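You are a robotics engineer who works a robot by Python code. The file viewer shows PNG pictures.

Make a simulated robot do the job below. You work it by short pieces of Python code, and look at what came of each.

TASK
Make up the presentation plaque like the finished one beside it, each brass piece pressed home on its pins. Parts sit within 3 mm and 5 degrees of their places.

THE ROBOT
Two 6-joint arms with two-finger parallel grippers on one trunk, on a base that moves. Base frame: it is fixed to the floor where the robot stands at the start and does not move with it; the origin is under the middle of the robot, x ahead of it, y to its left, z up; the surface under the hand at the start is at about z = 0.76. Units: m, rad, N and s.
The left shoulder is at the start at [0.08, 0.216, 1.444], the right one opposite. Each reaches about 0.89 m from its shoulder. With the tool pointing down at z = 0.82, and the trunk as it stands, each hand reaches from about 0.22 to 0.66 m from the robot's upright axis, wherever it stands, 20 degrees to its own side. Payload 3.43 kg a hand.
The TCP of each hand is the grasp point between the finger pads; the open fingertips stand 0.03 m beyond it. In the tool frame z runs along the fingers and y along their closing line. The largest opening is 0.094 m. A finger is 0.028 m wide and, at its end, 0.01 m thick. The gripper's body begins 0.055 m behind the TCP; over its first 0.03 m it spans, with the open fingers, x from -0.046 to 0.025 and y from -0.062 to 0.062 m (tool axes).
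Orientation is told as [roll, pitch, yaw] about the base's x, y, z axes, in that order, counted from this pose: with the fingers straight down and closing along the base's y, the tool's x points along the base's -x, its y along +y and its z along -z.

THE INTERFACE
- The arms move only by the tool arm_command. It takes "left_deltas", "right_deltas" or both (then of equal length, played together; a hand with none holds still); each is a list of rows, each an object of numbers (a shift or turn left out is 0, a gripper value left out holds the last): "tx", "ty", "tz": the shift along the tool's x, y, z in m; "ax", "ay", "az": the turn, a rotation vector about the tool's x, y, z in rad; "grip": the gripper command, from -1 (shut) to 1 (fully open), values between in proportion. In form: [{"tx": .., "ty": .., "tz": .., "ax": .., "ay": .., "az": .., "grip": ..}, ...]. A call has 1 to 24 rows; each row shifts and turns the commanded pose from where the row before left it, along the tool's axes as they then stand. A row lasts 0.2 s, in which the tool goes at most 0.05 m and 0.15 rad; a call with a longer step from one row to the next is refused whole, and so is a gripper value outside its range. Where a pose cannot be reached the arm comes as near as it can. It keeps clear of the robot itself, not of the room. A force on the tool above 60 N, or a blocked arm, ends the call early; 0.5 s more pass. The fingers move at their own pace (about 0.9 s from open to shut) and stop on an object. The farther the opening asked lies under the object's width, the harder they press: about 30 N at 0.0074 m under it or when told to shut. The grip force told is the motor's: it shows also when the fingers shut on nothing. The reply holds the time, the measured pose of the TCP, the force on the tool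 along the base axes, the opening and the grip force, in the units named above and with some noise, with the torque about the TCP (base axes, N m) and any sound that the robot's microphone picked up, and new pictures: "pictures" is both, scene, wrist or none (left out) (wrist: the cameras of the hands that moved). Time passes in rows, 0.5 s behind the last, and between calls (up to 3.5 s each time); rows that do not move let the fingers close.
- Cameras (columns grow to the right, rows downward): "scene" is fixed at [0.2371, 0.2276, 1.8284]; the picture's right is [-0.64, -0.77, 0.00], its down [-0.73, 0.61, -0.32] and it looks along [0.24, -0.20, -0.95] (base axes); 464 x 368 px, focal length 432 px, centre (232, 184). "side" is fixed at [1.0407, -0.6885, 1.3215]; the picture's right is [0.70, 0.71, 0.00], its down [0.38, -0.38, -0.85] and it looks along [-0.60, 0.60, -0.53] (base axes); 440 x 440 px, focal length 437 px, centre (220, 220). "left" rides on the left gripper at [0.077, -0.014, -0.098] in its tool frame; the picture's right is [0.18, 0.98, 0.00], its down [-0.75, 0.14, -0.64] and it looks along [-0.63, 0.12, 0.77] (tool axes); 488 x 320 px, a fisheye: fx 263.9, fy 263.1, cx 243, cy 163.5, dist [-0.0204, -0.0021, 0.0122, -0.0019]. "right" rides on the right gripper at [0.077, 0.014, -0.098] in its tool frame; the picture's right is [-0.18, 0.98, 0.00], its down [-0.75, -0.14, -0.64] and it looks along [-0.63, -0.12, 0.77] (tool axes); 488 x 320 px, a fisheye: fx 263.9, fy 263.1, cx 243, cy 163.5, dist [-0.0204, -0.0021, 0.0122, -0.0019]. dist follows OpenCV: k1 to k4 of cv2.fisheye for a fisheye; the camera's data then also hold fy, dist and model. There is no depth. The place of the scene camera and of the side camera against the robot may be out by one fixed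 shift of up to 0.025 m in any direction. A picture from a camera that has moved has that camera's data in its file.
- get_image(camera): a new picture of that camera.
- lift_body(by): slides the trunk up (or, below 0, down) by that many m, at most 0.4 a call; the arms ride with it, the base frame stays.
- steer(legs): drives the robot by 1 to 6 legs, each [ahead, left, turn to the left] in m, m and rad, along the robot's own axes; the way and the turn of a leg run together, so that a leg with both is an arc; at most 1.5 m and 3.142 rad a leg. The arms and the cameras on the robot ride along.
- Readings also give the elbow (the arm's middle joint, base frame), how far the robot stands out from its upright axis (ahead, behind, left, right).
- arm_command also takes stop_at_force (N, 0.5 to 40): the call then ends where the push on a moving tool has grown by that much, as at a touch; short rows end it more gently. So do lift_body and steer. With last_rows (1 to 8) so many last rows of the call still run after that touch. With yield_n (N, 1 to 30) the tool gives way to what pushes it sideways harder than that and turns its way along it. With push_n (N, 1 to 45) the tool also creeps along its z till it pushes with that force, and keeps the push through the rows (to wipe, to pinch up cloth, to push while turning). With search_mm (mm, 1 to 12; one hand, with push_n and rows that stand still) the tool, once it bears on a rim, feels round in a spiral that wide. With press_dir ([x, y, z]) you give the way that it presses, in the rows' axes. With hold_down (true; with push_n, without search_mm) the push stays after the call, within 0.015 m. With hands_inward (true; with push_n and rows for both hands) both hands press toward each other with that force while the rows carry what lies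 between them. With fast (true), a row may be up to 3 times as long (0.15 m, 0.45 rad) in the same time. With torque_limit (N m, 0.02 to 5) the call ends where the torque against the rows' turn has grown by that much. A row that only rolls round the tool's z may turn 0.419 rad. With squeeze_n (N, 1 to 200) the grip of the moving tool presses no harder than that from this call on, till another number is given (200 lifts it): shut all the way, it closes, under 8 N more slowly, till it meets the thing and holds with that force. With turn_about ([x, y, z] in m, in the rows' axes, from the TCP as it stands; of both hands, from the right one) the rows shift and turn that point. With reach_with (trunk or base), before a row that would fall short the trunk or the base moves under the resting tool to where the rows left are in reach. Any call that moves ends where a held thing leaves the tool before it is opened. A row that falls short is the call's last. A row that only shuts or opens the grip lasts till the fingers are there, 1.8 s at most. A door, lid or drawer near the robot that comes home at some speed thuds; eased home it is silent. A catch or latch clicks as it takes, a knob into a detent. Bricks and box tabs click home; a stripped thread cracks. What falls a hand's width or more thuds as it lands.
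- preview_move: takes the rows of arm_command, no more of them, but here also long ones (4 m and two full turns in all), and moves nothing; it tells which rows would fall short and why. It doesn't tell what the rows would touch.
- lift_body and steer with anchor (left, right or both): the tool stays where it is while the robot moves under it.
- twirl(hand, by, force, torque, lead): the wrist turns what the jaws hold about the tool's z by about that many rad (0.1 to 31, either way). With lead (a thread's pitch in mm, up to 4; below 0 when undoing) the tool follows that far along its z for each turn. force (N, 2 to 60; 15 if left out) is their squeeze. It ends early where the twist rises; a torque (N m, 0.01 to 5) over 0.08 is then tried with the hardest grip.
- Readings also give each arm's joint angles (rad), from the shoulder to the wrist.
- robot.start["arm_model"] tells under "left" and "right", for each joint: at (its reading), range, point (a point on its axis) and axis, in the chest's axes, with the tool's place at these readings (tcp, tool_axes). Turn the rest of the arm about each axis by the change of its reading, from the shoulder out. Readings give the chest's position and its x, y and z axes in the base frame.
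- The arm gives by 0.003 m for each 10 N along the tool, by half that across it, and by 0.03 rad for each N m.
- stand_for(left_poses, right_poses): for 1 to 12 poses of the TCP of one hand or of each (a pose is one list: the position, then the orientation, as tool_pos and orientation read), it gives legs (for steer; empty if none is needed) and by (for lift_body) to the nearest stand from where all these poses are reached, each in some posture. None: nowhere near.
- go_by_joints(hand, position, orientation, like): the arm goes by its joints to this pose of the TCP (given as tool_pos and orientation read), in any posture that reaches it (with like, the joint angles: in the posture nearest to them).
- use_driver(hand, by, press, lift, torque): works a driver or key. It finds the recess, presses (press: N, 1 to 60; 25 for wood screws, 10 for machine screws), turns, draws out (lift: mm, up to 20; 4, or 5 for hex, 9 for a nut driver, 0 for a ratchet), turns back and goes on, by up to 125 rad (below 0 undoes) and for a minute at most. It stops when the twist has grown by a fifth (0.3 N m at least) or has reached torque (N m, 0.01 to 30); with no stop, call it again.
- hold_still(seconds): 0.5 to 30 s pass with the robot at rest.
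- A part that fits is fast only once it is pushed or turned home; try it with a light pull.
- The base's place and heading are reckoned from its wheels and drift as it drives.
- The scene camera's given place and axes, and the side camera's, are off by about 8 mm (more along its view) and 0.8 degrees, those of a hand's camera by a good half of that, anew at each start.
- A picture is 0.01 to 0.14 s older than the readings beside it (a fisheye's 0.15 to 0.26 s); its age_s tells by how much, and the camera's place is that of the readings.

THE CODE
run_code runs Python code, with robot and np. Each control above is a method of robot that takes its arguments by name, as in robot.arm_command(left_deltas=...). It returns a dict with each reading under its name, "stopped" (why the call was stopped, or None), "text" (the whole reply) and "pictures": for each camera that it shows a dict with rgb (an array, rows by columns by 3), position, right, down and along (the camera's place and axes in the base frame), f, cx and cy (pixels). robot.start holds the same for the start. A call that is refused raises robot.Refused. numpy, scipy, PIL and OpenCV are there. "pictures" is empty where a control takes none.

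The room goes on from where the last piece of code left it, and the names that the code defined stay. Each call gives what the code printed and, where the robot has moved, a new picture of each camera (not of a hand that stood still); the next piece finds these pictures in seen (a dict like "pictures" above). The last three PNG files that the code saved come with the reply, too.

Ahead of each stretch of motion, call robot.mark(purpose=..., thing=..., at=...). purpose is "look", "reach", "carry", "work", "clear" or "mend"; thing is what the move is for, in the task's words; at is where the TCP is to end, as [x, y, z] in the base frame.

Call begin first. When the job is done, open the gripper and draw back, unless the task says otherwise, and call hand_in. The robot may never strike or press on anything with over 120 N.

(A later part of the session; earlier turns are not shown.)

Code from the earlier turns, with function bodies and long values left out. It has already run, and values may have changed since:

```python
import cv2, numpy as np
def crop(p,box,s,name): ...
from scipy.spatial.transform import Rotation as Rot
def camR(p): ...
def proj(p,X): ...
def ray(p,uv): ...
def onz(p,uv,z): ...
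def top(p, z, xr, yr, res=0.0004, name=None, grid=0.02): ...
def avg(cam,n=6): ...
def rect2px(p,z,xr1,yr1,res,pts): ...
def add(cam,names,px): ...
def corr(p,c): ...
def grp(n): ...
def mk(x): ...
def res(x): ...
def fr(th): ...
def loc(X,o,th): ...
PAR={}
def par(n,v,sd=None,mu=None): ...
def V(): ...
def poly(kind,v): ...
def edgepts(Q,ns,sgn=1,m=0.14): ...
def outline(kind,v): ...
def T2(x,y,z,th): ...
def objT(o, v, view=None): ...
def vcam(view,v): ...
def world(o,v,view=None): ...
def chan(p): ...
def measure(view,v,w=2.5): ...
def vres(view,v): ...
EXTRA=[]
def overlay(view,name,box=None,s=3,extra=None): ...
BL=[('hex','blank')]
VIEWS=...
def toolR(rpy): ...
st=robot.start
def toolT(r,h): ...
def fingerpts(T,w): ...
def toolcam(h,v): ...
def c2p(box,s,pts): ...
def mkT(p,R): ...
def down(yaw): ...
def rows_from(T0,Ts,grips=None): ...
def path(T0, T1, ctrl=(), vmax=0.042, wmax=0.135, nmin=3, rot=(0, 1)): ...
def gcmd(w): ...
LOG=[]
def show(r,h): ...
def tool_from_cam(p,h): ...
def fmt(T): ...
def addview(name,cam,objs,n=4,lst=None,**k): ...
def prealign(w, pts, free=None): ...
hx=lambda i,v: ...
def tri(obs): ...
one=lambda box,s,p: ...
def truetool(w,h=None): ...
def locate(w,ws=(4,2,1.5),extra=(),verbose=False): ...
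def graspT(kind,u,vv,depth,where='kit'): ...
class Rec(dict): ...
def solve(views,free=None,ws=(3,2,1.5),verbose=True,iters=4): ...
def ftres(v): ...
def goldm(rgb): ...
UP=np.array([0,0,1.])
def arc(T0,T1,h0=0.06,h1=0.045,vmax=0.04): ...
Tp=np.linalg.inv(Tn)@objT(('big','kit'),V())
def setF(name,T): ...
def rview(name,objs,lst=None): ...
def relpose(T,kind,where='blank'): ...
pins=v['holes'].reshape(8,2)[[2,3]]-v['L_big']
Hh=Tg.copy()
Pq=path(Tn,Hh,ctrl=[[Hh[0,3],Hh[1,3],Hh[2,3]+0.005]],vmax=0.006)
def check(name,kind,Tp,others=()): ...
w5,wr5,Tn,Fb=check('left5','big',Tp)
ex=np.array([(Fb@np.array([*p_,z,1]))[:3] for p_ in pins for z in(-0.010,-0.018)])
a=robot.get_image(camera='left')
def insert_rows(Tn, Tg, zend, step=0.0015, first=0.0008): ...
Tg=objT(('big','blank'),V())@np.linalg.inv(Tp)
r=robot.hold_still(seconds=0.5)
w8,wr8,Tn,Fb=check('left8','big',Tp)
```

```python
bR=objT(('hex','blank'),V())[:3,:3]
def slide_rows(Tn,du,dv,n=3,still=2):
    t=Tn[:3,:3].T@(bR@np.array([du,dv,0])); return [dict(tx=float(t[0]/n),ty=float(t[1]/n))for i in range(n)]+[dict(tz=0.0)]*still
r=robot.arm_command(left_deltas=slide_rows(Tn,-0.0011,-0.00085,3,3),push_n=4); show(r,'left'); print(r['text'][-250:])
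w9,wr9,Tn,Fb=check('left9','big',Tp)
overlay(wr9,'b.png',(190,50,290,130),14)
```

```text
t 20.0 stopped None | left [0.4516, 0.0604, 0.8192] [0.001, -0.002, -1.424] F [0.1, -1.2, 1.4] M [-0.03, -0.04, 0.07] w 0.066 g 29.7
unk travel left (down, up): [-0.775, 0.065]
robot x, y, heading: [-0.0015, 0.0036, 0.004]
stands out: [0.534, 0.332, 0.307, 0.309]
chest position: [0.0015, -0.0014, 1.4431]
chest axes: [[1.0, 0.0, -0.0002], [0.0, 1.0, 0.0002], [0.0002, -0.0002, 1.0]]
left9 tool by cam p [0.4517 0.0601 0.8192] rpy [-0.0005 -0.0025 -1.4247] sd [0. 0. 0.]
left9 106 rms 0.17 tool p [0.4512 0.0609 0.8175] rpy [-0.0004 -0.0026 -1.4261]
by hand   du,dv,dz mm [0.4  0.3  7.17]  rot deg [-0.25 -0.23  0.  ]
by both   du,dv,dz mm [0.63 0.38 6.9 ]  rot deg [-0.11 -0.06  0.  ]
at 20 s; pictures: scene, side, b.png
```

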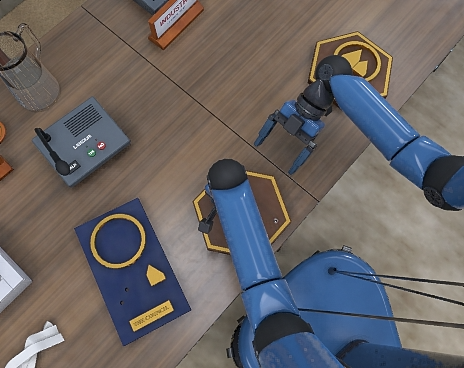

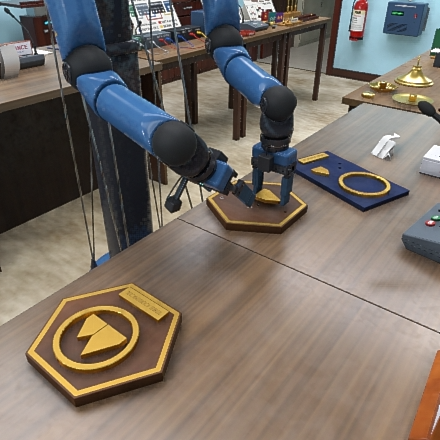

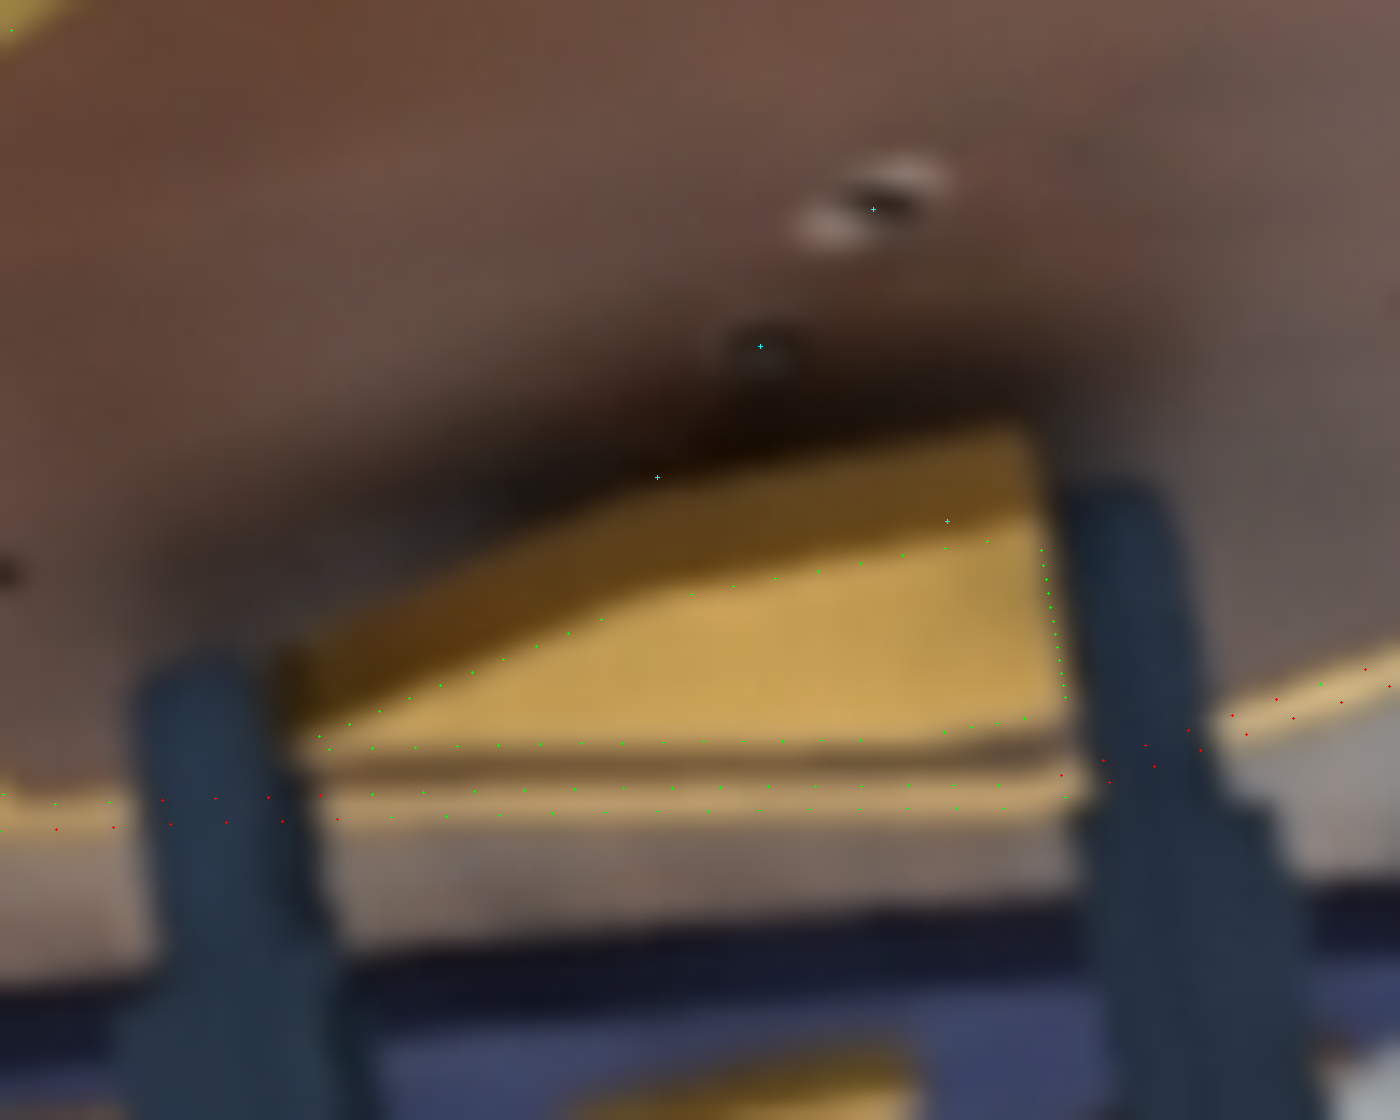

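```python
r=robot.arm_command(left_deltas=slide_rows(Tn,-0.0004,-0.0003,2,5),push_n=15); show(r,'left'); print([l for l in r['text'].split('\n') if ':' not in l or 'sound' in l or 'hear' in l], [k for k in r if k not in st])
w10,wr10,Tn,Fb=check('left10','big',Tp)
overlay(w10,'a.png',(40,0,420,220),4);overlay(wr10,'b.png',(190,50,290,130),14)
```

```text
t 21.8 stopped None | left [0.4518, 0.0606, 0.8129] [0.001, -0.002, -1.424] F [-0.3, 0.8, 8.2] M [-0.04, 0.06, 0.07] w 0.066 g 29.9
['heard: snap'] ['left_mean force', 'right_mean force', "left joints allow a turn about the tool's z of", 'heard']
left10 tool by cam p [0.4518 0.0597 0.8128] rpy [-0.002  -0.0025 -1.4286] sd [0. 0. 0.]
left10 100 rms 0.13 tool p [0.4508 0.0611 0.8122] rpy [-0.0017 -0.0024 -1.4263]
by hand   du,dv,dz mm [ 0.07 -0.03  1.85]  rot deg [-0.33 -0.22 -0.01]
by both   du,dv,dz mm [0.15 0.12 1.65]  rot deg [-0.1   0.3  -0.03]
at 22 s; pictures: scene, left, side, a.png, b.png
```

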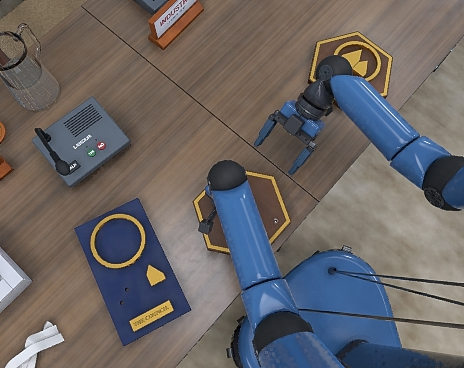

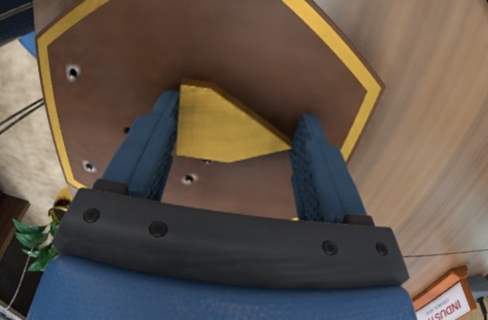

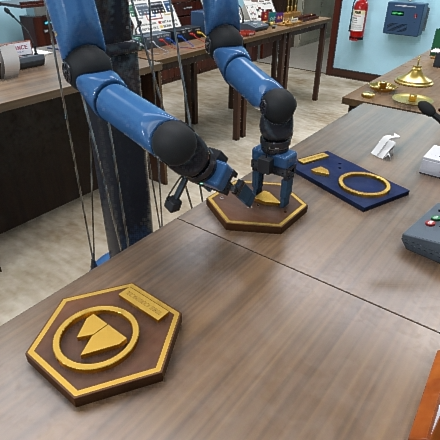

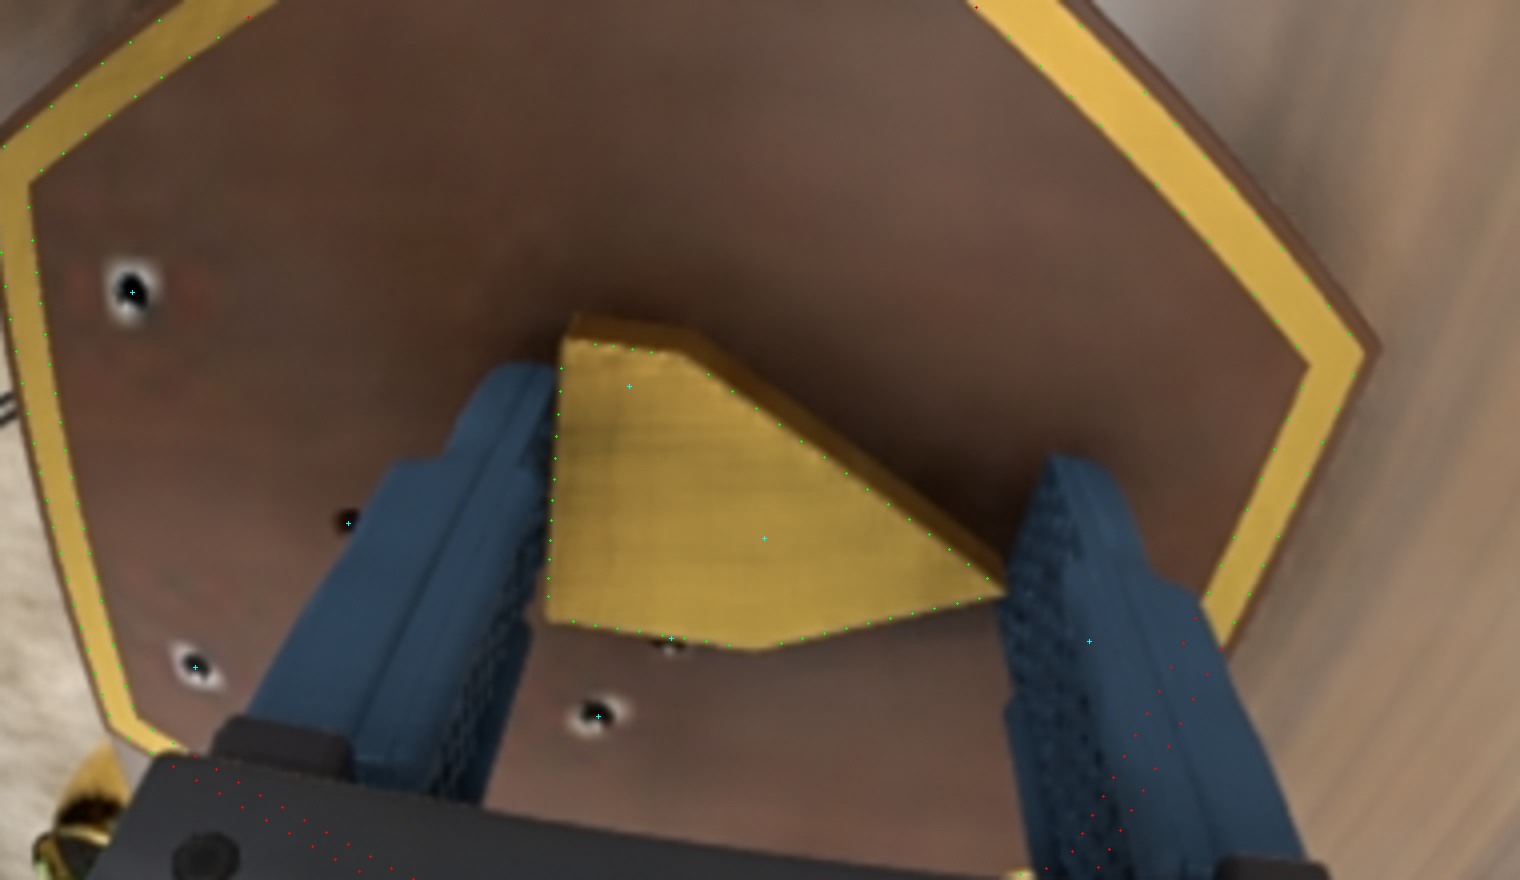

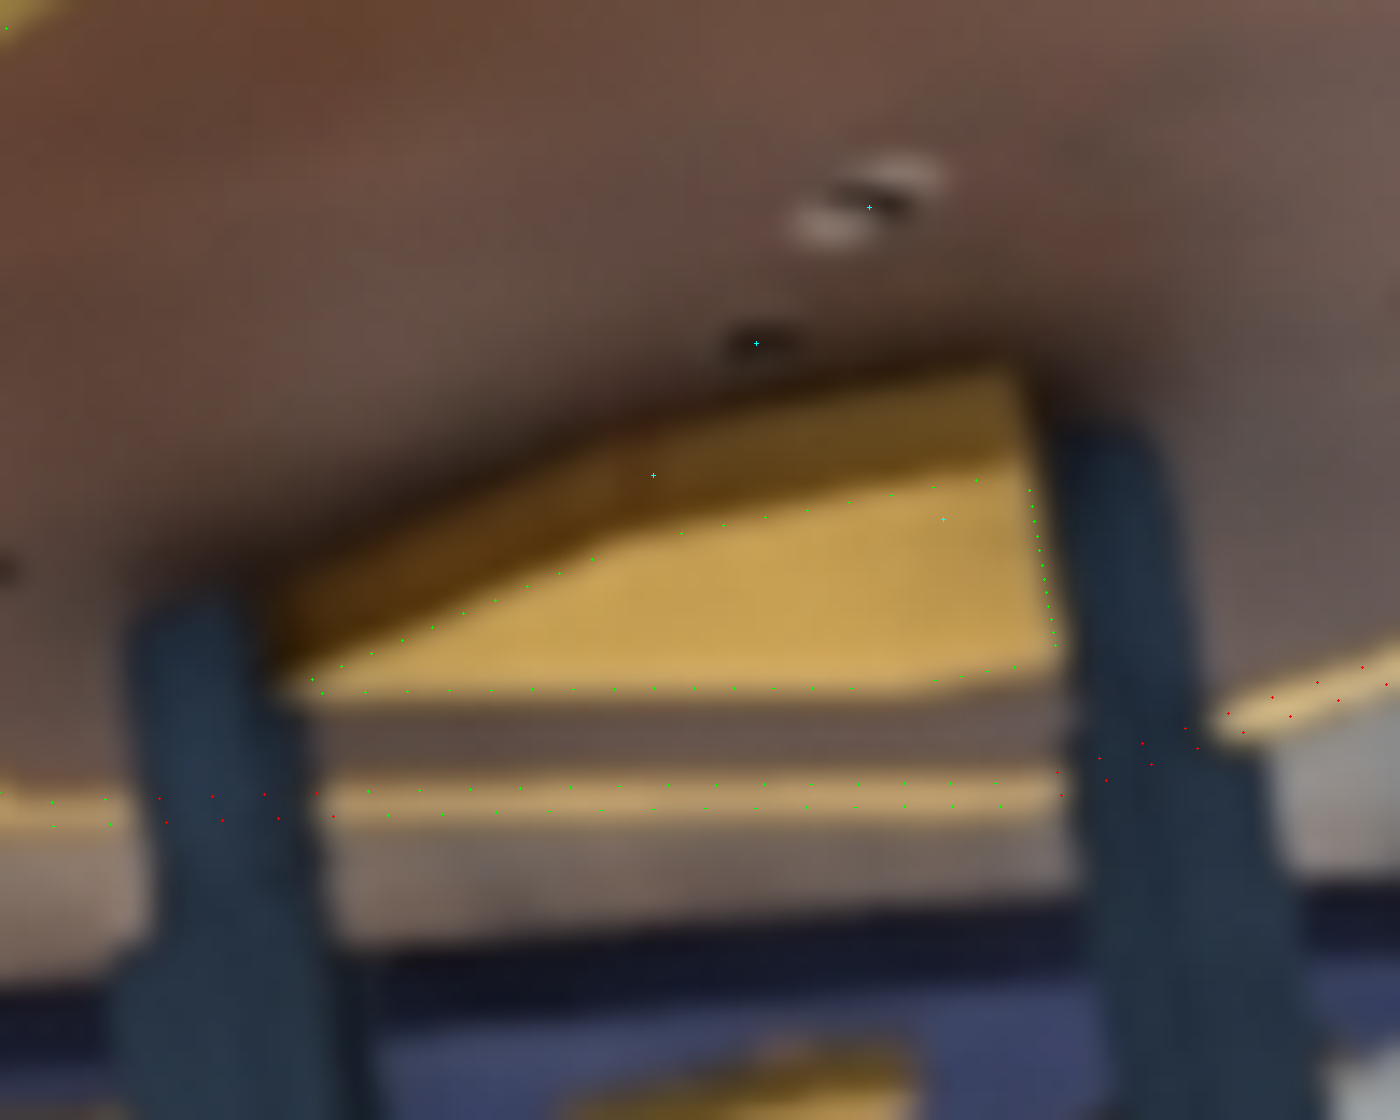

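```python
def show(r,h='left'):
    LOG.append(r)
    print('t',r['t'],'stopped',r['stopped'],'|',h,r[h+'_tool_pos'],r[h+'_orientation'],'F',r[h+'_ft_force'],'meanF',r.get(h+'_mean force'),'M',r[h+'_moment'],'w',r[h+'_gripper_width'],'g',r[h+'_grasp_force'],'HEARD',r.get('heard'))
r=robot.arm_command(left_deltas=[dict(tz=0.0)]*7,push_n=30); show(r)
w11,wr11,Tn,Fb=check('left11','big',Tp)
overlay(w11,'a.png',(40,0,420,220),4);overlay(wr11,'b.png',(190,50,290,130),14)
```

```text
t 23.4 stopped None | left [0.4505, 0.0614, 0.8118] [0.002, -0.003, -1.424] F [-3.9, 3.5, 26.6] meanF [-3.38, 2.61, 24.92] M [0.01, 0.23, 0.07] w 0.066 g 30.2 HEARD None
left11 tool by cam p [0.4512 0.0595 0.8117] rpy [ 0.003  -0.0038 -1.4251] sd [0. 0. 0.]
left11 99 rms 0.14 tool p [0.4507 0.0611 0.8099] rpy [ 0.0016 -0.0038 -1.4253]
by hand   du,dv,dz mm [ 0.1  -0.1  -0.45]  rot deg [-0.14 -0.3   0.05]
by both   du,dv,dz mm [ 0.17 -0.01 -0.05]  rot deg [ 0.05 -0.08  0.03]
at 23 s; pictures: scene, side, a.png, b.png
```

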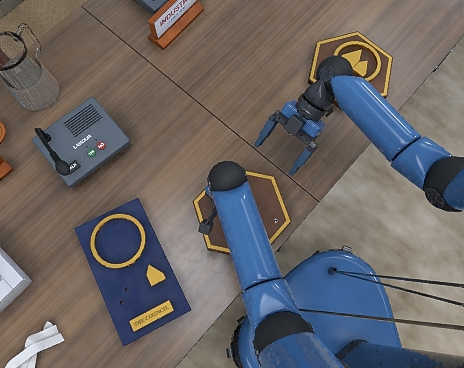

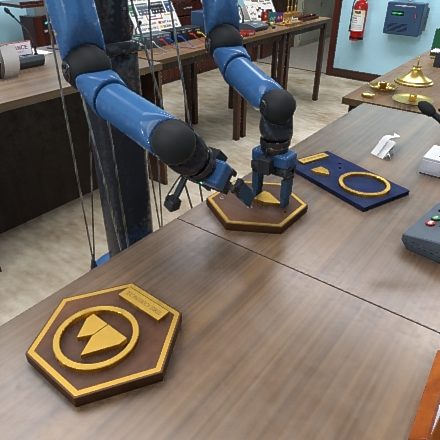

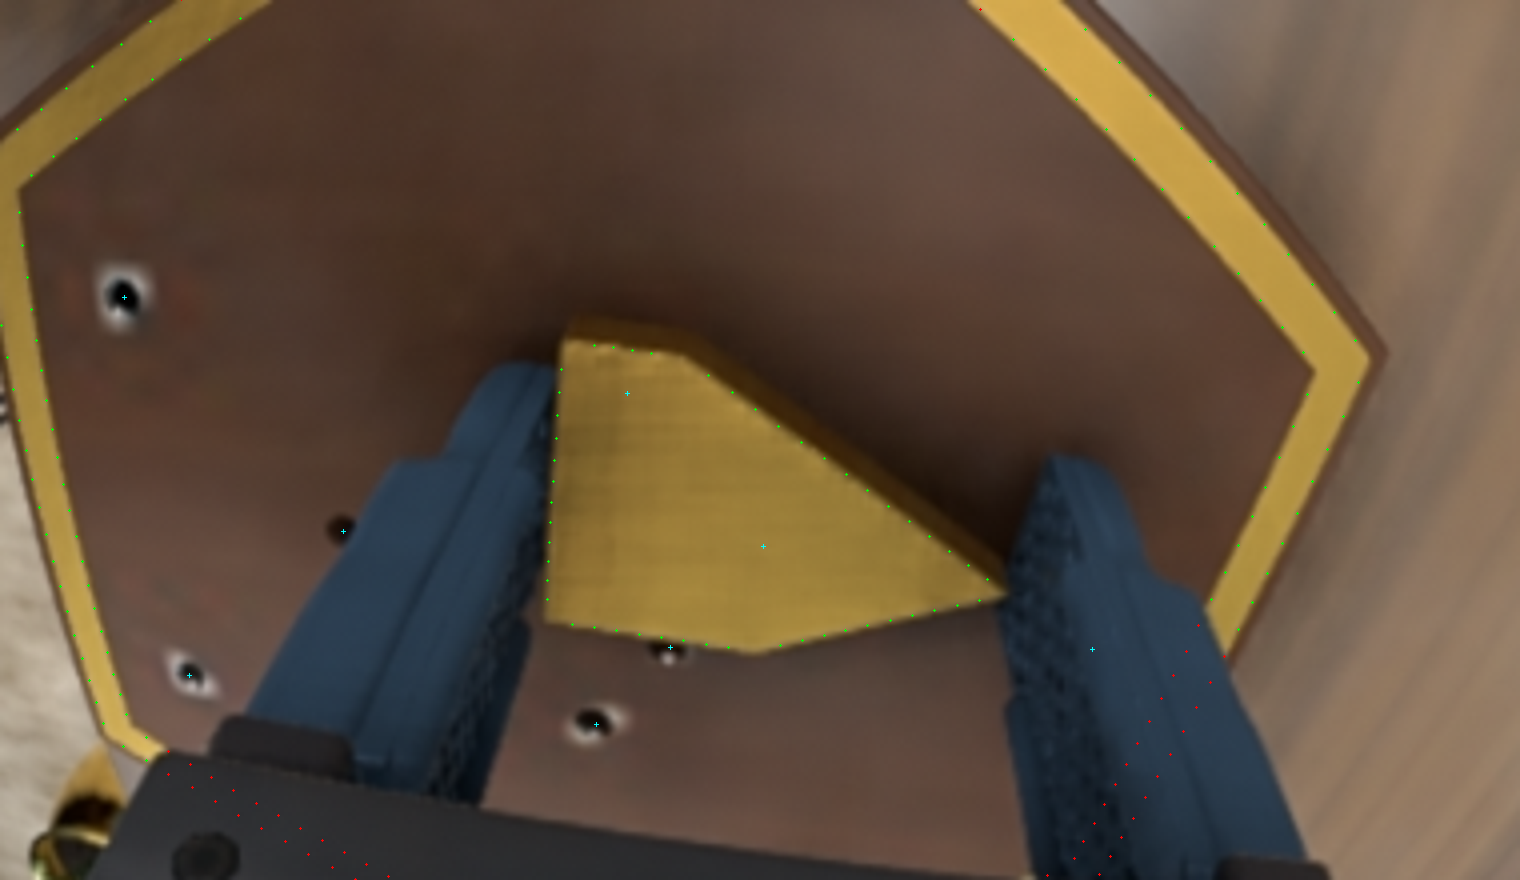

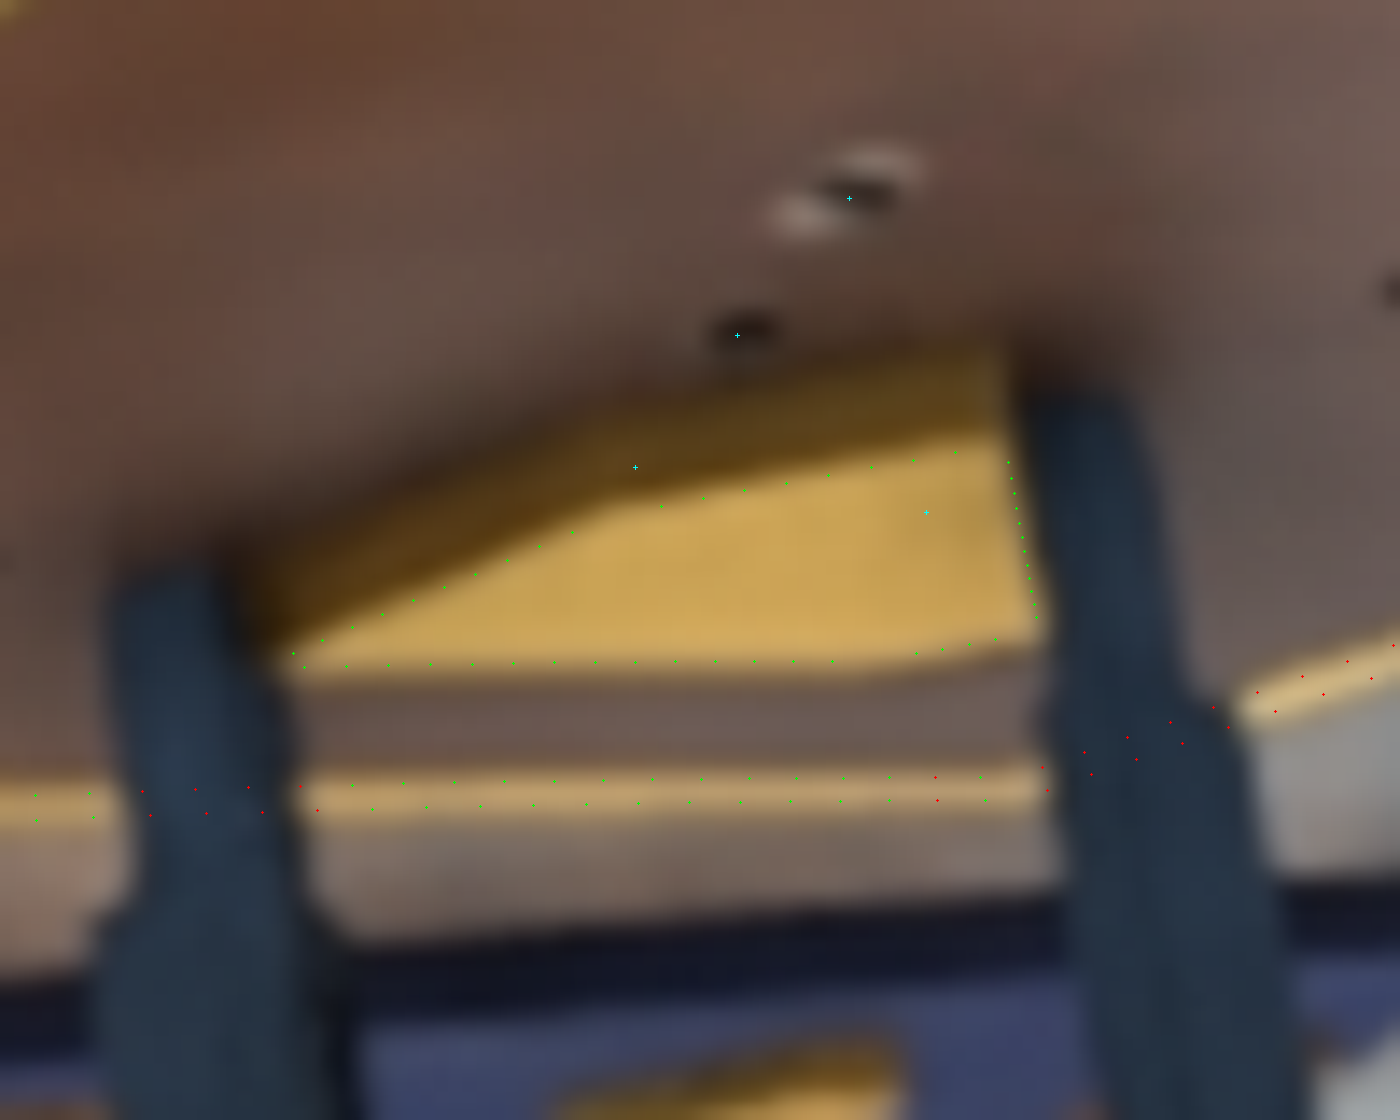

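```python
r=robot.hold_still(seconds=0.5); show(r)
```

```text
t 23.9 stopped None | left [0.4505, 0.0614, 0.8118] [0.002, -0.003, -1.424] F [-4.1, 2.8, 25.4] meanF [-3.57, 2.9, 26.66] M [-0.04, 0.16, 0.08] w 0.066 g 29.7 HEARD None
at 24 s; pictures: scene, side
```

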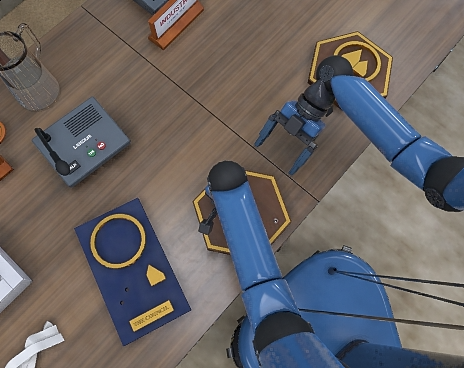

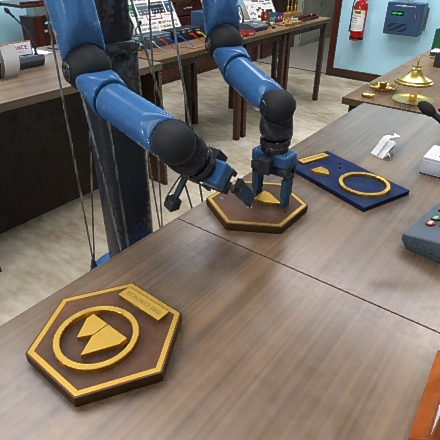

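```python
r=robot.arm_command(left_deltas=[dict(tz=-0.002),dict(tz=-0.002),dict(tz=0.0),dict(tz=0.0)]); show(r)
```

```text
t 24.8 stopped None | left [0.4505, 0.0614, 0.8118] [0.002, -0.003, -1.424] F [-1.1, 1.0, 15.0] meanF [-1.81, 1.14, 15.36] M [-0.08, 0.02, 0.04] w 0.066 g 29.4 HEARD None
at 25 s; pictures: scene, side
```

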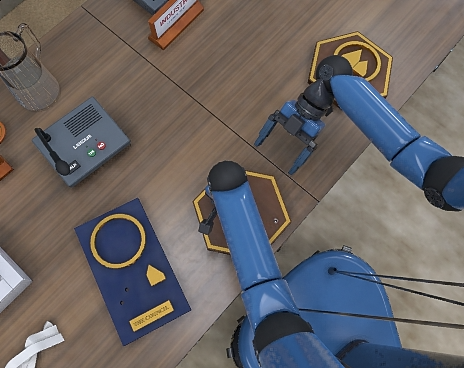

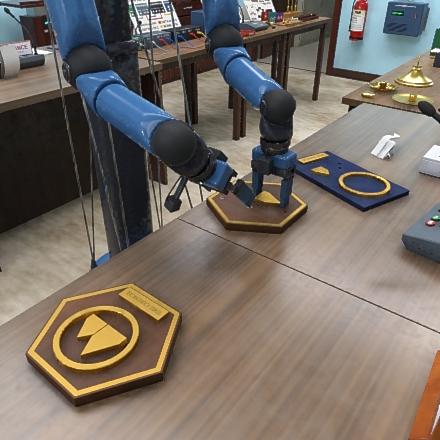

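```python
r=robot.arm_command(left_deltas=[dict(tz=-0.003),dict(tz=-0.0025),dict(tz=-0.0012),dict(tz=0.0),dict(tz=0.0),dict(tz=0.0)]); show(r)
w12,wr12,Tn,Fb=check('left12','big',Tp)
```

```text
t 26.1 stopped None | left [0.4505, 0.0614, 0.8119] [0.002, -0.003, -1.424] F [2.0, -3.6, 0.8] meanF [1.73, -1.94, 0.04] M [-0.05, -0.09, 0.03] w 0.066 g 29.8 HEARD None
left12 tool by cam p [0.4512 0.0595 0.8117] rpy [ 0.0031 -0.0036 -1.4251] sd [0. 0. 0.]
left12 99 rms 0.13 tool p [0.4507 0.0611 0.8098] rpy [ 0.0019 -0.0038 -1.4254]
by hand   du,dv,dz mm [ 0.11 -0.11 -0.58]  rot deg [-0.12 -0.31  0.04]
by both   du,dv,dz mm [ 0.13 -0.05 -0.12]  rot deg [0.13 0.13 0.01]
at 26 s; pictures: scene, side
```

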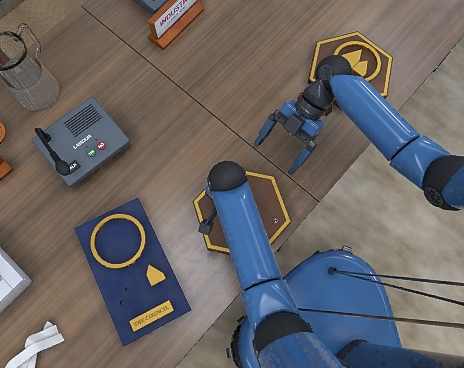

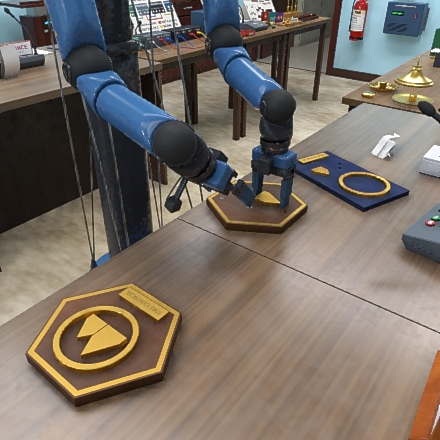

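```python
r=robot.arm_command(left_deltas=[dict(tz=-0.0015),dict(tz=0.0),dict(tz=0.0),dict(tz=0.0)]); show(r)
w13,wr13,Tn,Fb=check('left13','big',Tp)
```

```text
t 27.0 stopped None | left [0.4502, 0.0617, 0.8119] [0.002, -0.001, -1.424] F [0.6, -2.1, -1.4] meanF [1.48, -1.26, -2.28] M [-0.11, -0.1, 0.1] w 0.066 g 30.1 HEARD None
left13 tool by cam p [0.4509 0.0599 0.8117] rpy [ 0.0029 -0.0031 -1.425 ] sd [0. 0. 0.]
left13 99 rms 0.13 tool p [0.4507 0.0611 0.8098] rpy [ 0.0017 -0.0032 -1.4251]
by hand   du,dv,dz mm [ 0.12 -0.12 -0.57]  rot deg [-0.13 -0.27  0.06]
by both   du,dv,dz mm [ 0.15 -0.05 -0.09]  rot deg [0.07 0.07 0.02]
at 27 s; pictures: scene, side
```

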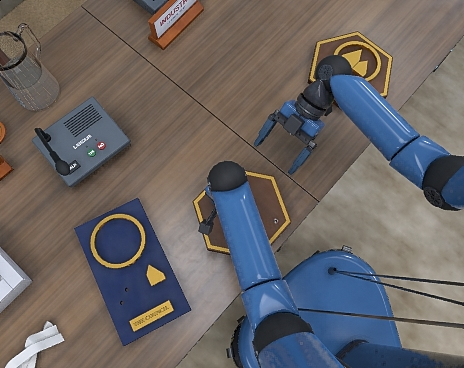

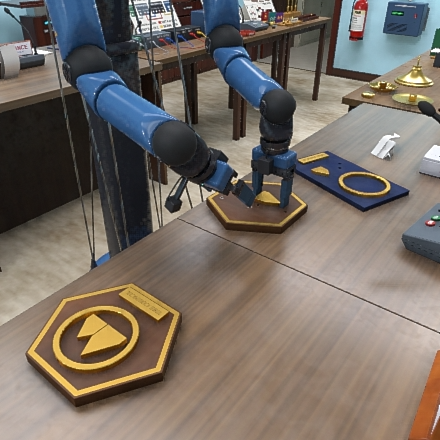

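```python
STILL=[dict(tz=0.0)]
robot.mark(purpose='clear',thing='large brass peak',at=(Tn[:3,3]+UP*0.02).tolist())
r=robot.arm_command(left_deltas=[dict(grip=gcmd(0.075))]); show(r)
G=graspT('small',0.0165,V()['small'][3]/2,0.0075); A=G.copy(); A[2,3]+=0.018
T0=Tn.copy(); T0[2,3]+=0.002
Pq=arc(T0,A,0.045,0.035); gr=np.interp(np.arange(len(Pq)),[3,len(Pq)-4],[gcmd(0.075),gcmd(0.056)])
robot.mark(purpose='reach',thing='small brass peak',at=G[:3,3].tolist())
r=robot.arm_command(left_deltas=rows_from(T0,Pq,gr)+STILL*2); show(r)
KIT2=[(k,'kit') for k in('small','plate','ring')]
w14=addview('left14','left',KIT2); Tn=locate(w14); print('aim',fmt(A))
overlay(w14,'a.png',(60,0,440,220),4)
```

```text
t 27.8 stopped None | left [0.451, 0.0619, 0.8121] [0.002, -0.001, -1.424] F [0.4, -0.4, -0.3] meanF [0.24, -0.11, -1.18] M [-0.01, 0.01, 0.0] w 0.0753 g 0.2 HEARD None
t 30.3 stopped None | left [0.4423, 0.2903, 0.823] [0.002, 0.004, -1.785] F [0.5, 0.8, 0.0] meanF [0.23, -0.12, -0.48] M [0.02, -0.04, 0.01] w 0.0561 g 0.0 HEARD None
left14 tool by cam p [0.4422 0.2919 0.8227] rpy [ 0.0014  0.0027 -1.7838] sd [0. 0. 0.]
left14 201 rms 0.28 tool p [0.441  0.2909 0.8223] rpy [-0.001   0.0008 -1.7871]
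aim p [0.4421 0.2928 0.8228] rpy [ 0.      0.     -1.7862]
at 30 s; pictures: scene, left, side, a.png
```

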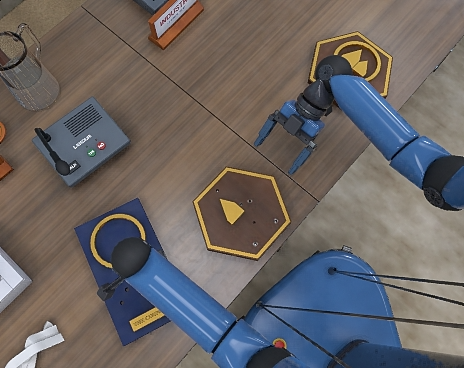

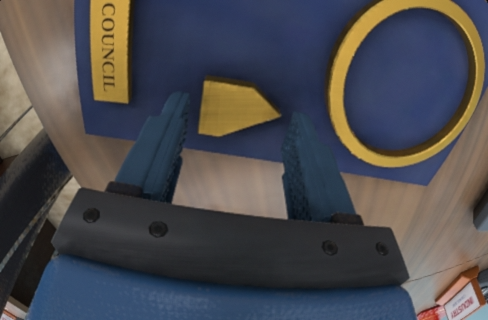

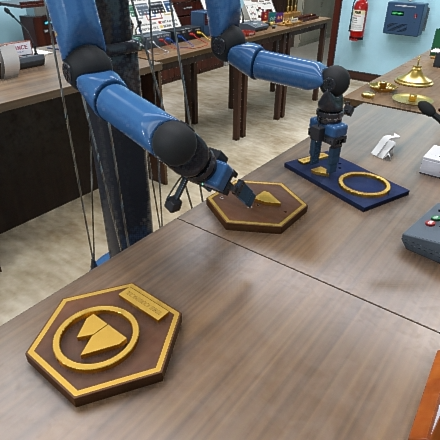

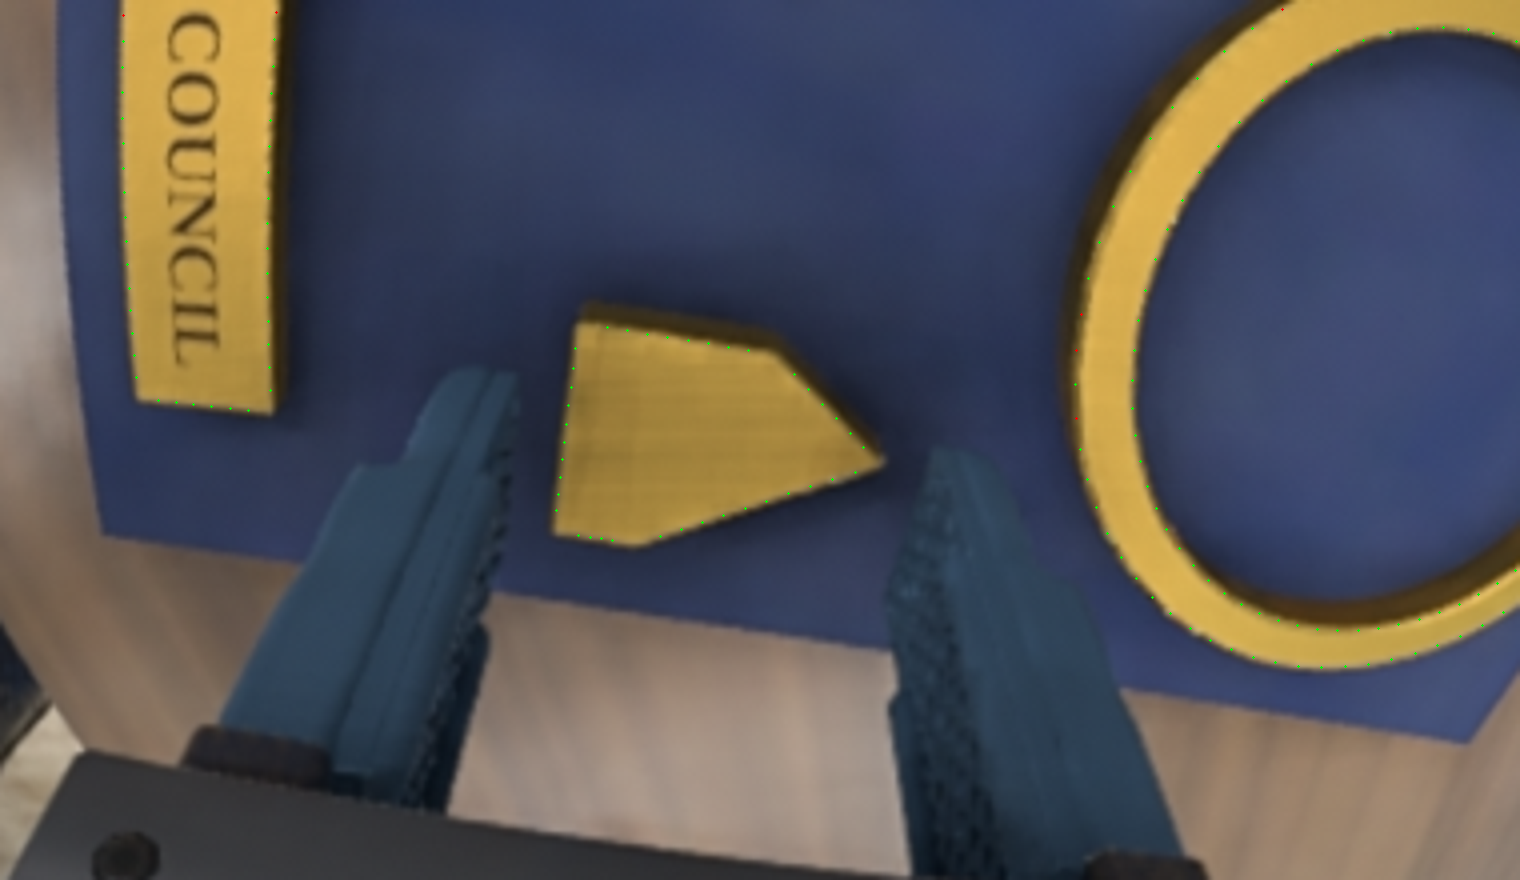

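```python
solve(VIEWS,ws=(1.5,),iters=2,verbose=['c_left','zp','zk','small','L_small','K_small','K_plate','K_ring','ring','plate','bias_left'])
Tn=truetool(w14); G=graspT('small',0.0165,V()['small'][3]/2,0.0075); print(fmt(Tn),fmt(G))
def descend_grip(Tn,G):
    G2=G.copy(); 
    Pq=path(Tn,G2,ctrl=[[G[0,3],G[1,3],Tn[2,3]-0.004]],vmax=0.006)
    r=robot.arm_command(left_deltas=rows_from(Tn,Pq),stop_at_force=5); show(r)
    if r['stopped'] is None:
        r=robot.arm_command(left_deltas=[dict(grip=-1)]); show(r)
    return r
r=descend_grip(Tn,G)
w15=addview('left15','left',KIT2,lst=[]); Tn=locate(w15)
overlay(w15,'a.png',(60,0,440,220),4)
```

```text
scene0 1012 rms px 0.151 med 0.074 
side0 1030 rms px 0.161 med 0.099 
left0 244 rms px 0.187 med 0.095 [ 0.0002 -0.0013 -0.001  -0.0007  0.0018  0.0003]
right0 574 rms px 0.151 med 0.096 [-0.      0.0009 -0.0003 -0.     -0.0001  0.0007]
left1 226 rms px 0.254 med 0.096 [ 0.0004  0.     -0.0017  0.0009  0.0013 -0.0007]
right1 212 rms px 0.152 med 0.109 [ 0.0002 -0.0004  0.0001  0.0009  0.0003  0.0006]
scene1 240 rms px 0.118 med 0.063 
left2 196 rms px 0.255 med 0.128 [ 0.0009  0.0002  0.0001  0.0011 -0.0009  0.0005]
left4 172 rms px 0.161 med 0.105 [-0.0005 -0.0005  0.0006  0.0007  0.0005 -0.0006]
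right2 223 rms px 0.196 med 0.085 [ 0.     -0.0006  0.      0.0007  0.0003  0.0006]
left14 200 rms px 0.261 med 0.122 [-0.0007  0.0003  0.0008 -0.0011 -0.0029  0.0005]
c_left [ 0.0027  0.0017 -0.0003  0.004  -0.0031 -0.006 ] +- [0.0002 0.0004 0.0006 0.0009 0.0011 0.001 ]
bias_left [0.3586] +- [0.0273]
zp [0.7787] +- [0.0004]
zk [0.7822] +- [0.0005]
ring [0.0655 0.0563] +- [0.0001 0.0001]
small [0.0362 0.0282 0.0145 0.0477 0.0135] +- [0.0001 0.0002 0.0002 0.0002 0.0003]
plate [0.0497 0.0125] +- [0.0001 0.    ]
L_small [ 0.0057 -0.0056] +- [0.0001 0.0001]
K_ring [ 0.5597  0.3127 -0.2159] +- [0.0004 0.0004 0.01  ]
K_small [ 0.4225  0.3142 -0.2162] +- [0.0003 0.0004 0.0038]
K_plate [ 0.3691  0.3539 -0.2138] +- [0.0004 0.0004 0.0017]
p [0.4411 0.2911 0.8224] rpy [-0.0003  0.0013 -1.7861] p [0.4423 0.293  0.8047] rpy [ 0.     0.    -1.787]
t 31.5 stopped None | left [0.4438, 0.2937, 0.8046] [0.001, 0.004, -1.785] F [0.5, 0.0, 0.6] meanF None M [-0.02, 0.02, 0.01] w 0.0561 g 0.0 HEARD None
t 32.5 stopped None | left [0.442, 0.293, 0.8056] [-0.003, 0.005, -1.784] F [-0.2, -0.3, 1.0] meanF [0.02, 0.1, -0.05] M [0.02, 0.03, -0.01] w 0.048 g 30.1 HEARD None
left15 tool by cam p [0.4423 0.2942 0.8047] rpy [-0.0005  0.0012 -1.7854] sd [0. 0. 0.]
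left15 180 rms 0.36 tool p [0.4424 0.2941 0.8045] rpy [-0.0022  0.0011 -1.7845]
at 33 s; pictures: scene, left, side, a.png
```

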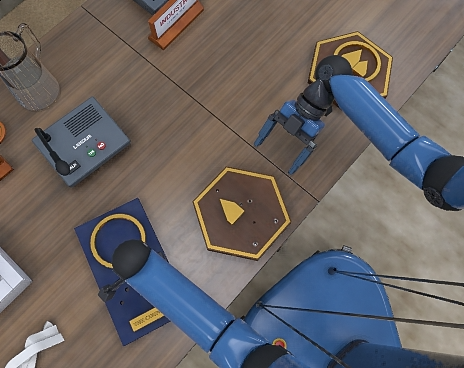

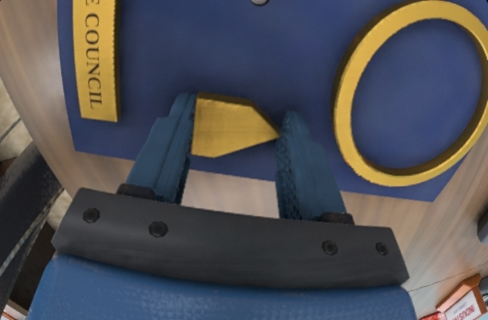

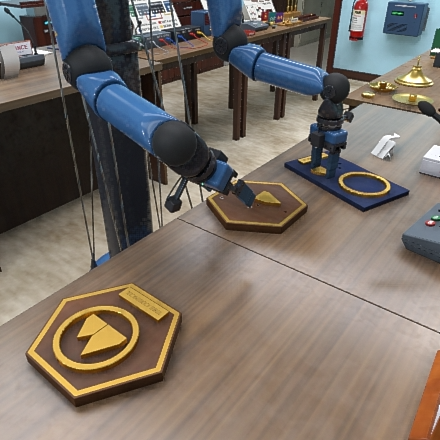

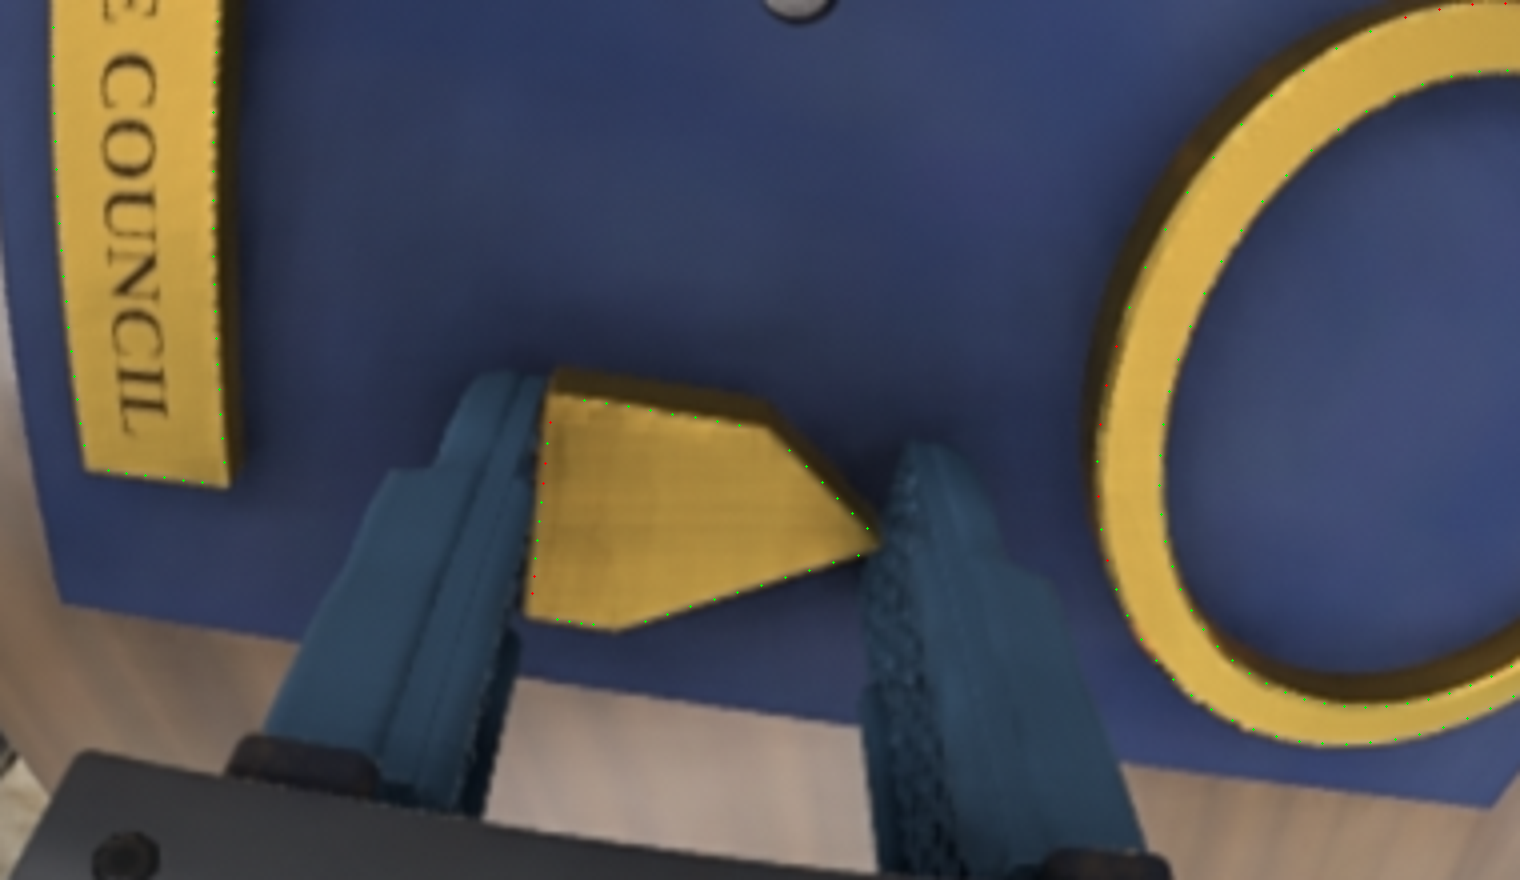

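```python
def inhand(w,kind,rest):
    fn='F_'+w['name']; setF(fn,objT((kind,'kit'),V())); PAR[fn]['sd']=np.array([.002,.002,.0004,.02,.004,.004])
    w['objs']=[(k,'kit') for k in rest]+[(kind,fn)]; T=locate(w,ws=(2,1.5),extra=[fn]); F=objT((kind,fn),V()); print('vs kit',relpose(F,kind,'kit'))
    return T,np.linalg.inv(T)@F
Tn,Tp=inhand(w15,'small',['plate','ring']); print(Tp)
Tg=objT(('small','blank'),V())@np.linalg.inv(Tp); Hh=Tg.copy(); Hh[2,3]+=0.014
Pq=arc(Tn,Hh,0.06,0.055)
for T in Pq[-5:]: print(relpose(T@Tp,'small'))
robot.mark(purpose='carry',thing='small brass peak',at=Tg[:3,3].tolist())
r=robot.arm_command(left_deltas=rows_from(Tn,Pq)+STILL*2); show(r)
DONE=[('big','blank')]
w16,wr16,Tn,Fb=check('left16','small',Tp,DONE)
overlay(w16,'a.png',(40,0,420,220),4);overlay(wr16,'b.png',(190,40,290,120),14)
```

```text
left15 186 rms 0.30 tool p [0.4423 0.2941 0.8044] rpy [-0.0014  0.0027 -1.7849]
vs kit du,dv,dz mm [-0.19 -0.67  0.2 ]  rot deg [ 0.04 -0.17 -0.03]
[[-1.     -0.0026  0.0057  0.0156]
 [-0.0026  1.     -0.0021 -0.0242]
 [-0.0056 -0.0021 -1.      0.0221]
 [ 0.      0.      0.      1.    ]]
du,dv,dz mm [-64.9    9.23  70.46]  rot deg [ 0.   -0.04 -4.6 ]
du,dv,dz mm [-30.68   4.32  62.89]  rot deg [ 0.   -0.02 -2.06]
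du,dv,dz mm [-6.54  0.82 46.83]  rot deg [ 0. -0. -0.]
du,dv,dz mm [-0.28  0.04 26.46]  rot deg [ 0. -0. -0.]
du,dv,dz mm [ 0.  0. 14.]  rot deg [ 0. -0. -0.]
t 35.4 stopped None | left [0.4476, 0.0203, 0.8254] [0.001, 0.004, -1.426] F [0.3, 0.1, -0.1] meanF [0.69, -0.1, -1.53] M [0.02, -0.04, 0.0] w 0.048 g 30.0 HEARD None
left16 tool by cam p [0.448  0.0195 0.8258] rpy [-0.0018  0.003  -1.4255] sd [0. 0. 0.]
left16 174 rms 0.20 tool p [0.4482 0.0208 0.8246] rpy [-0.0009  0.0015 -1.4232]
by hand   du,dv,dz mm [-1.34  0.74 14.54]  rot deg [ 0.07 -0.24  0.02]
by both   du,dv,dz mm [-1.42  0.66 14.52]  rot deg [ 0.83 -0.17  0.1 ]
at 35 s; pictures: scene, left, side, a.png, b.png
```

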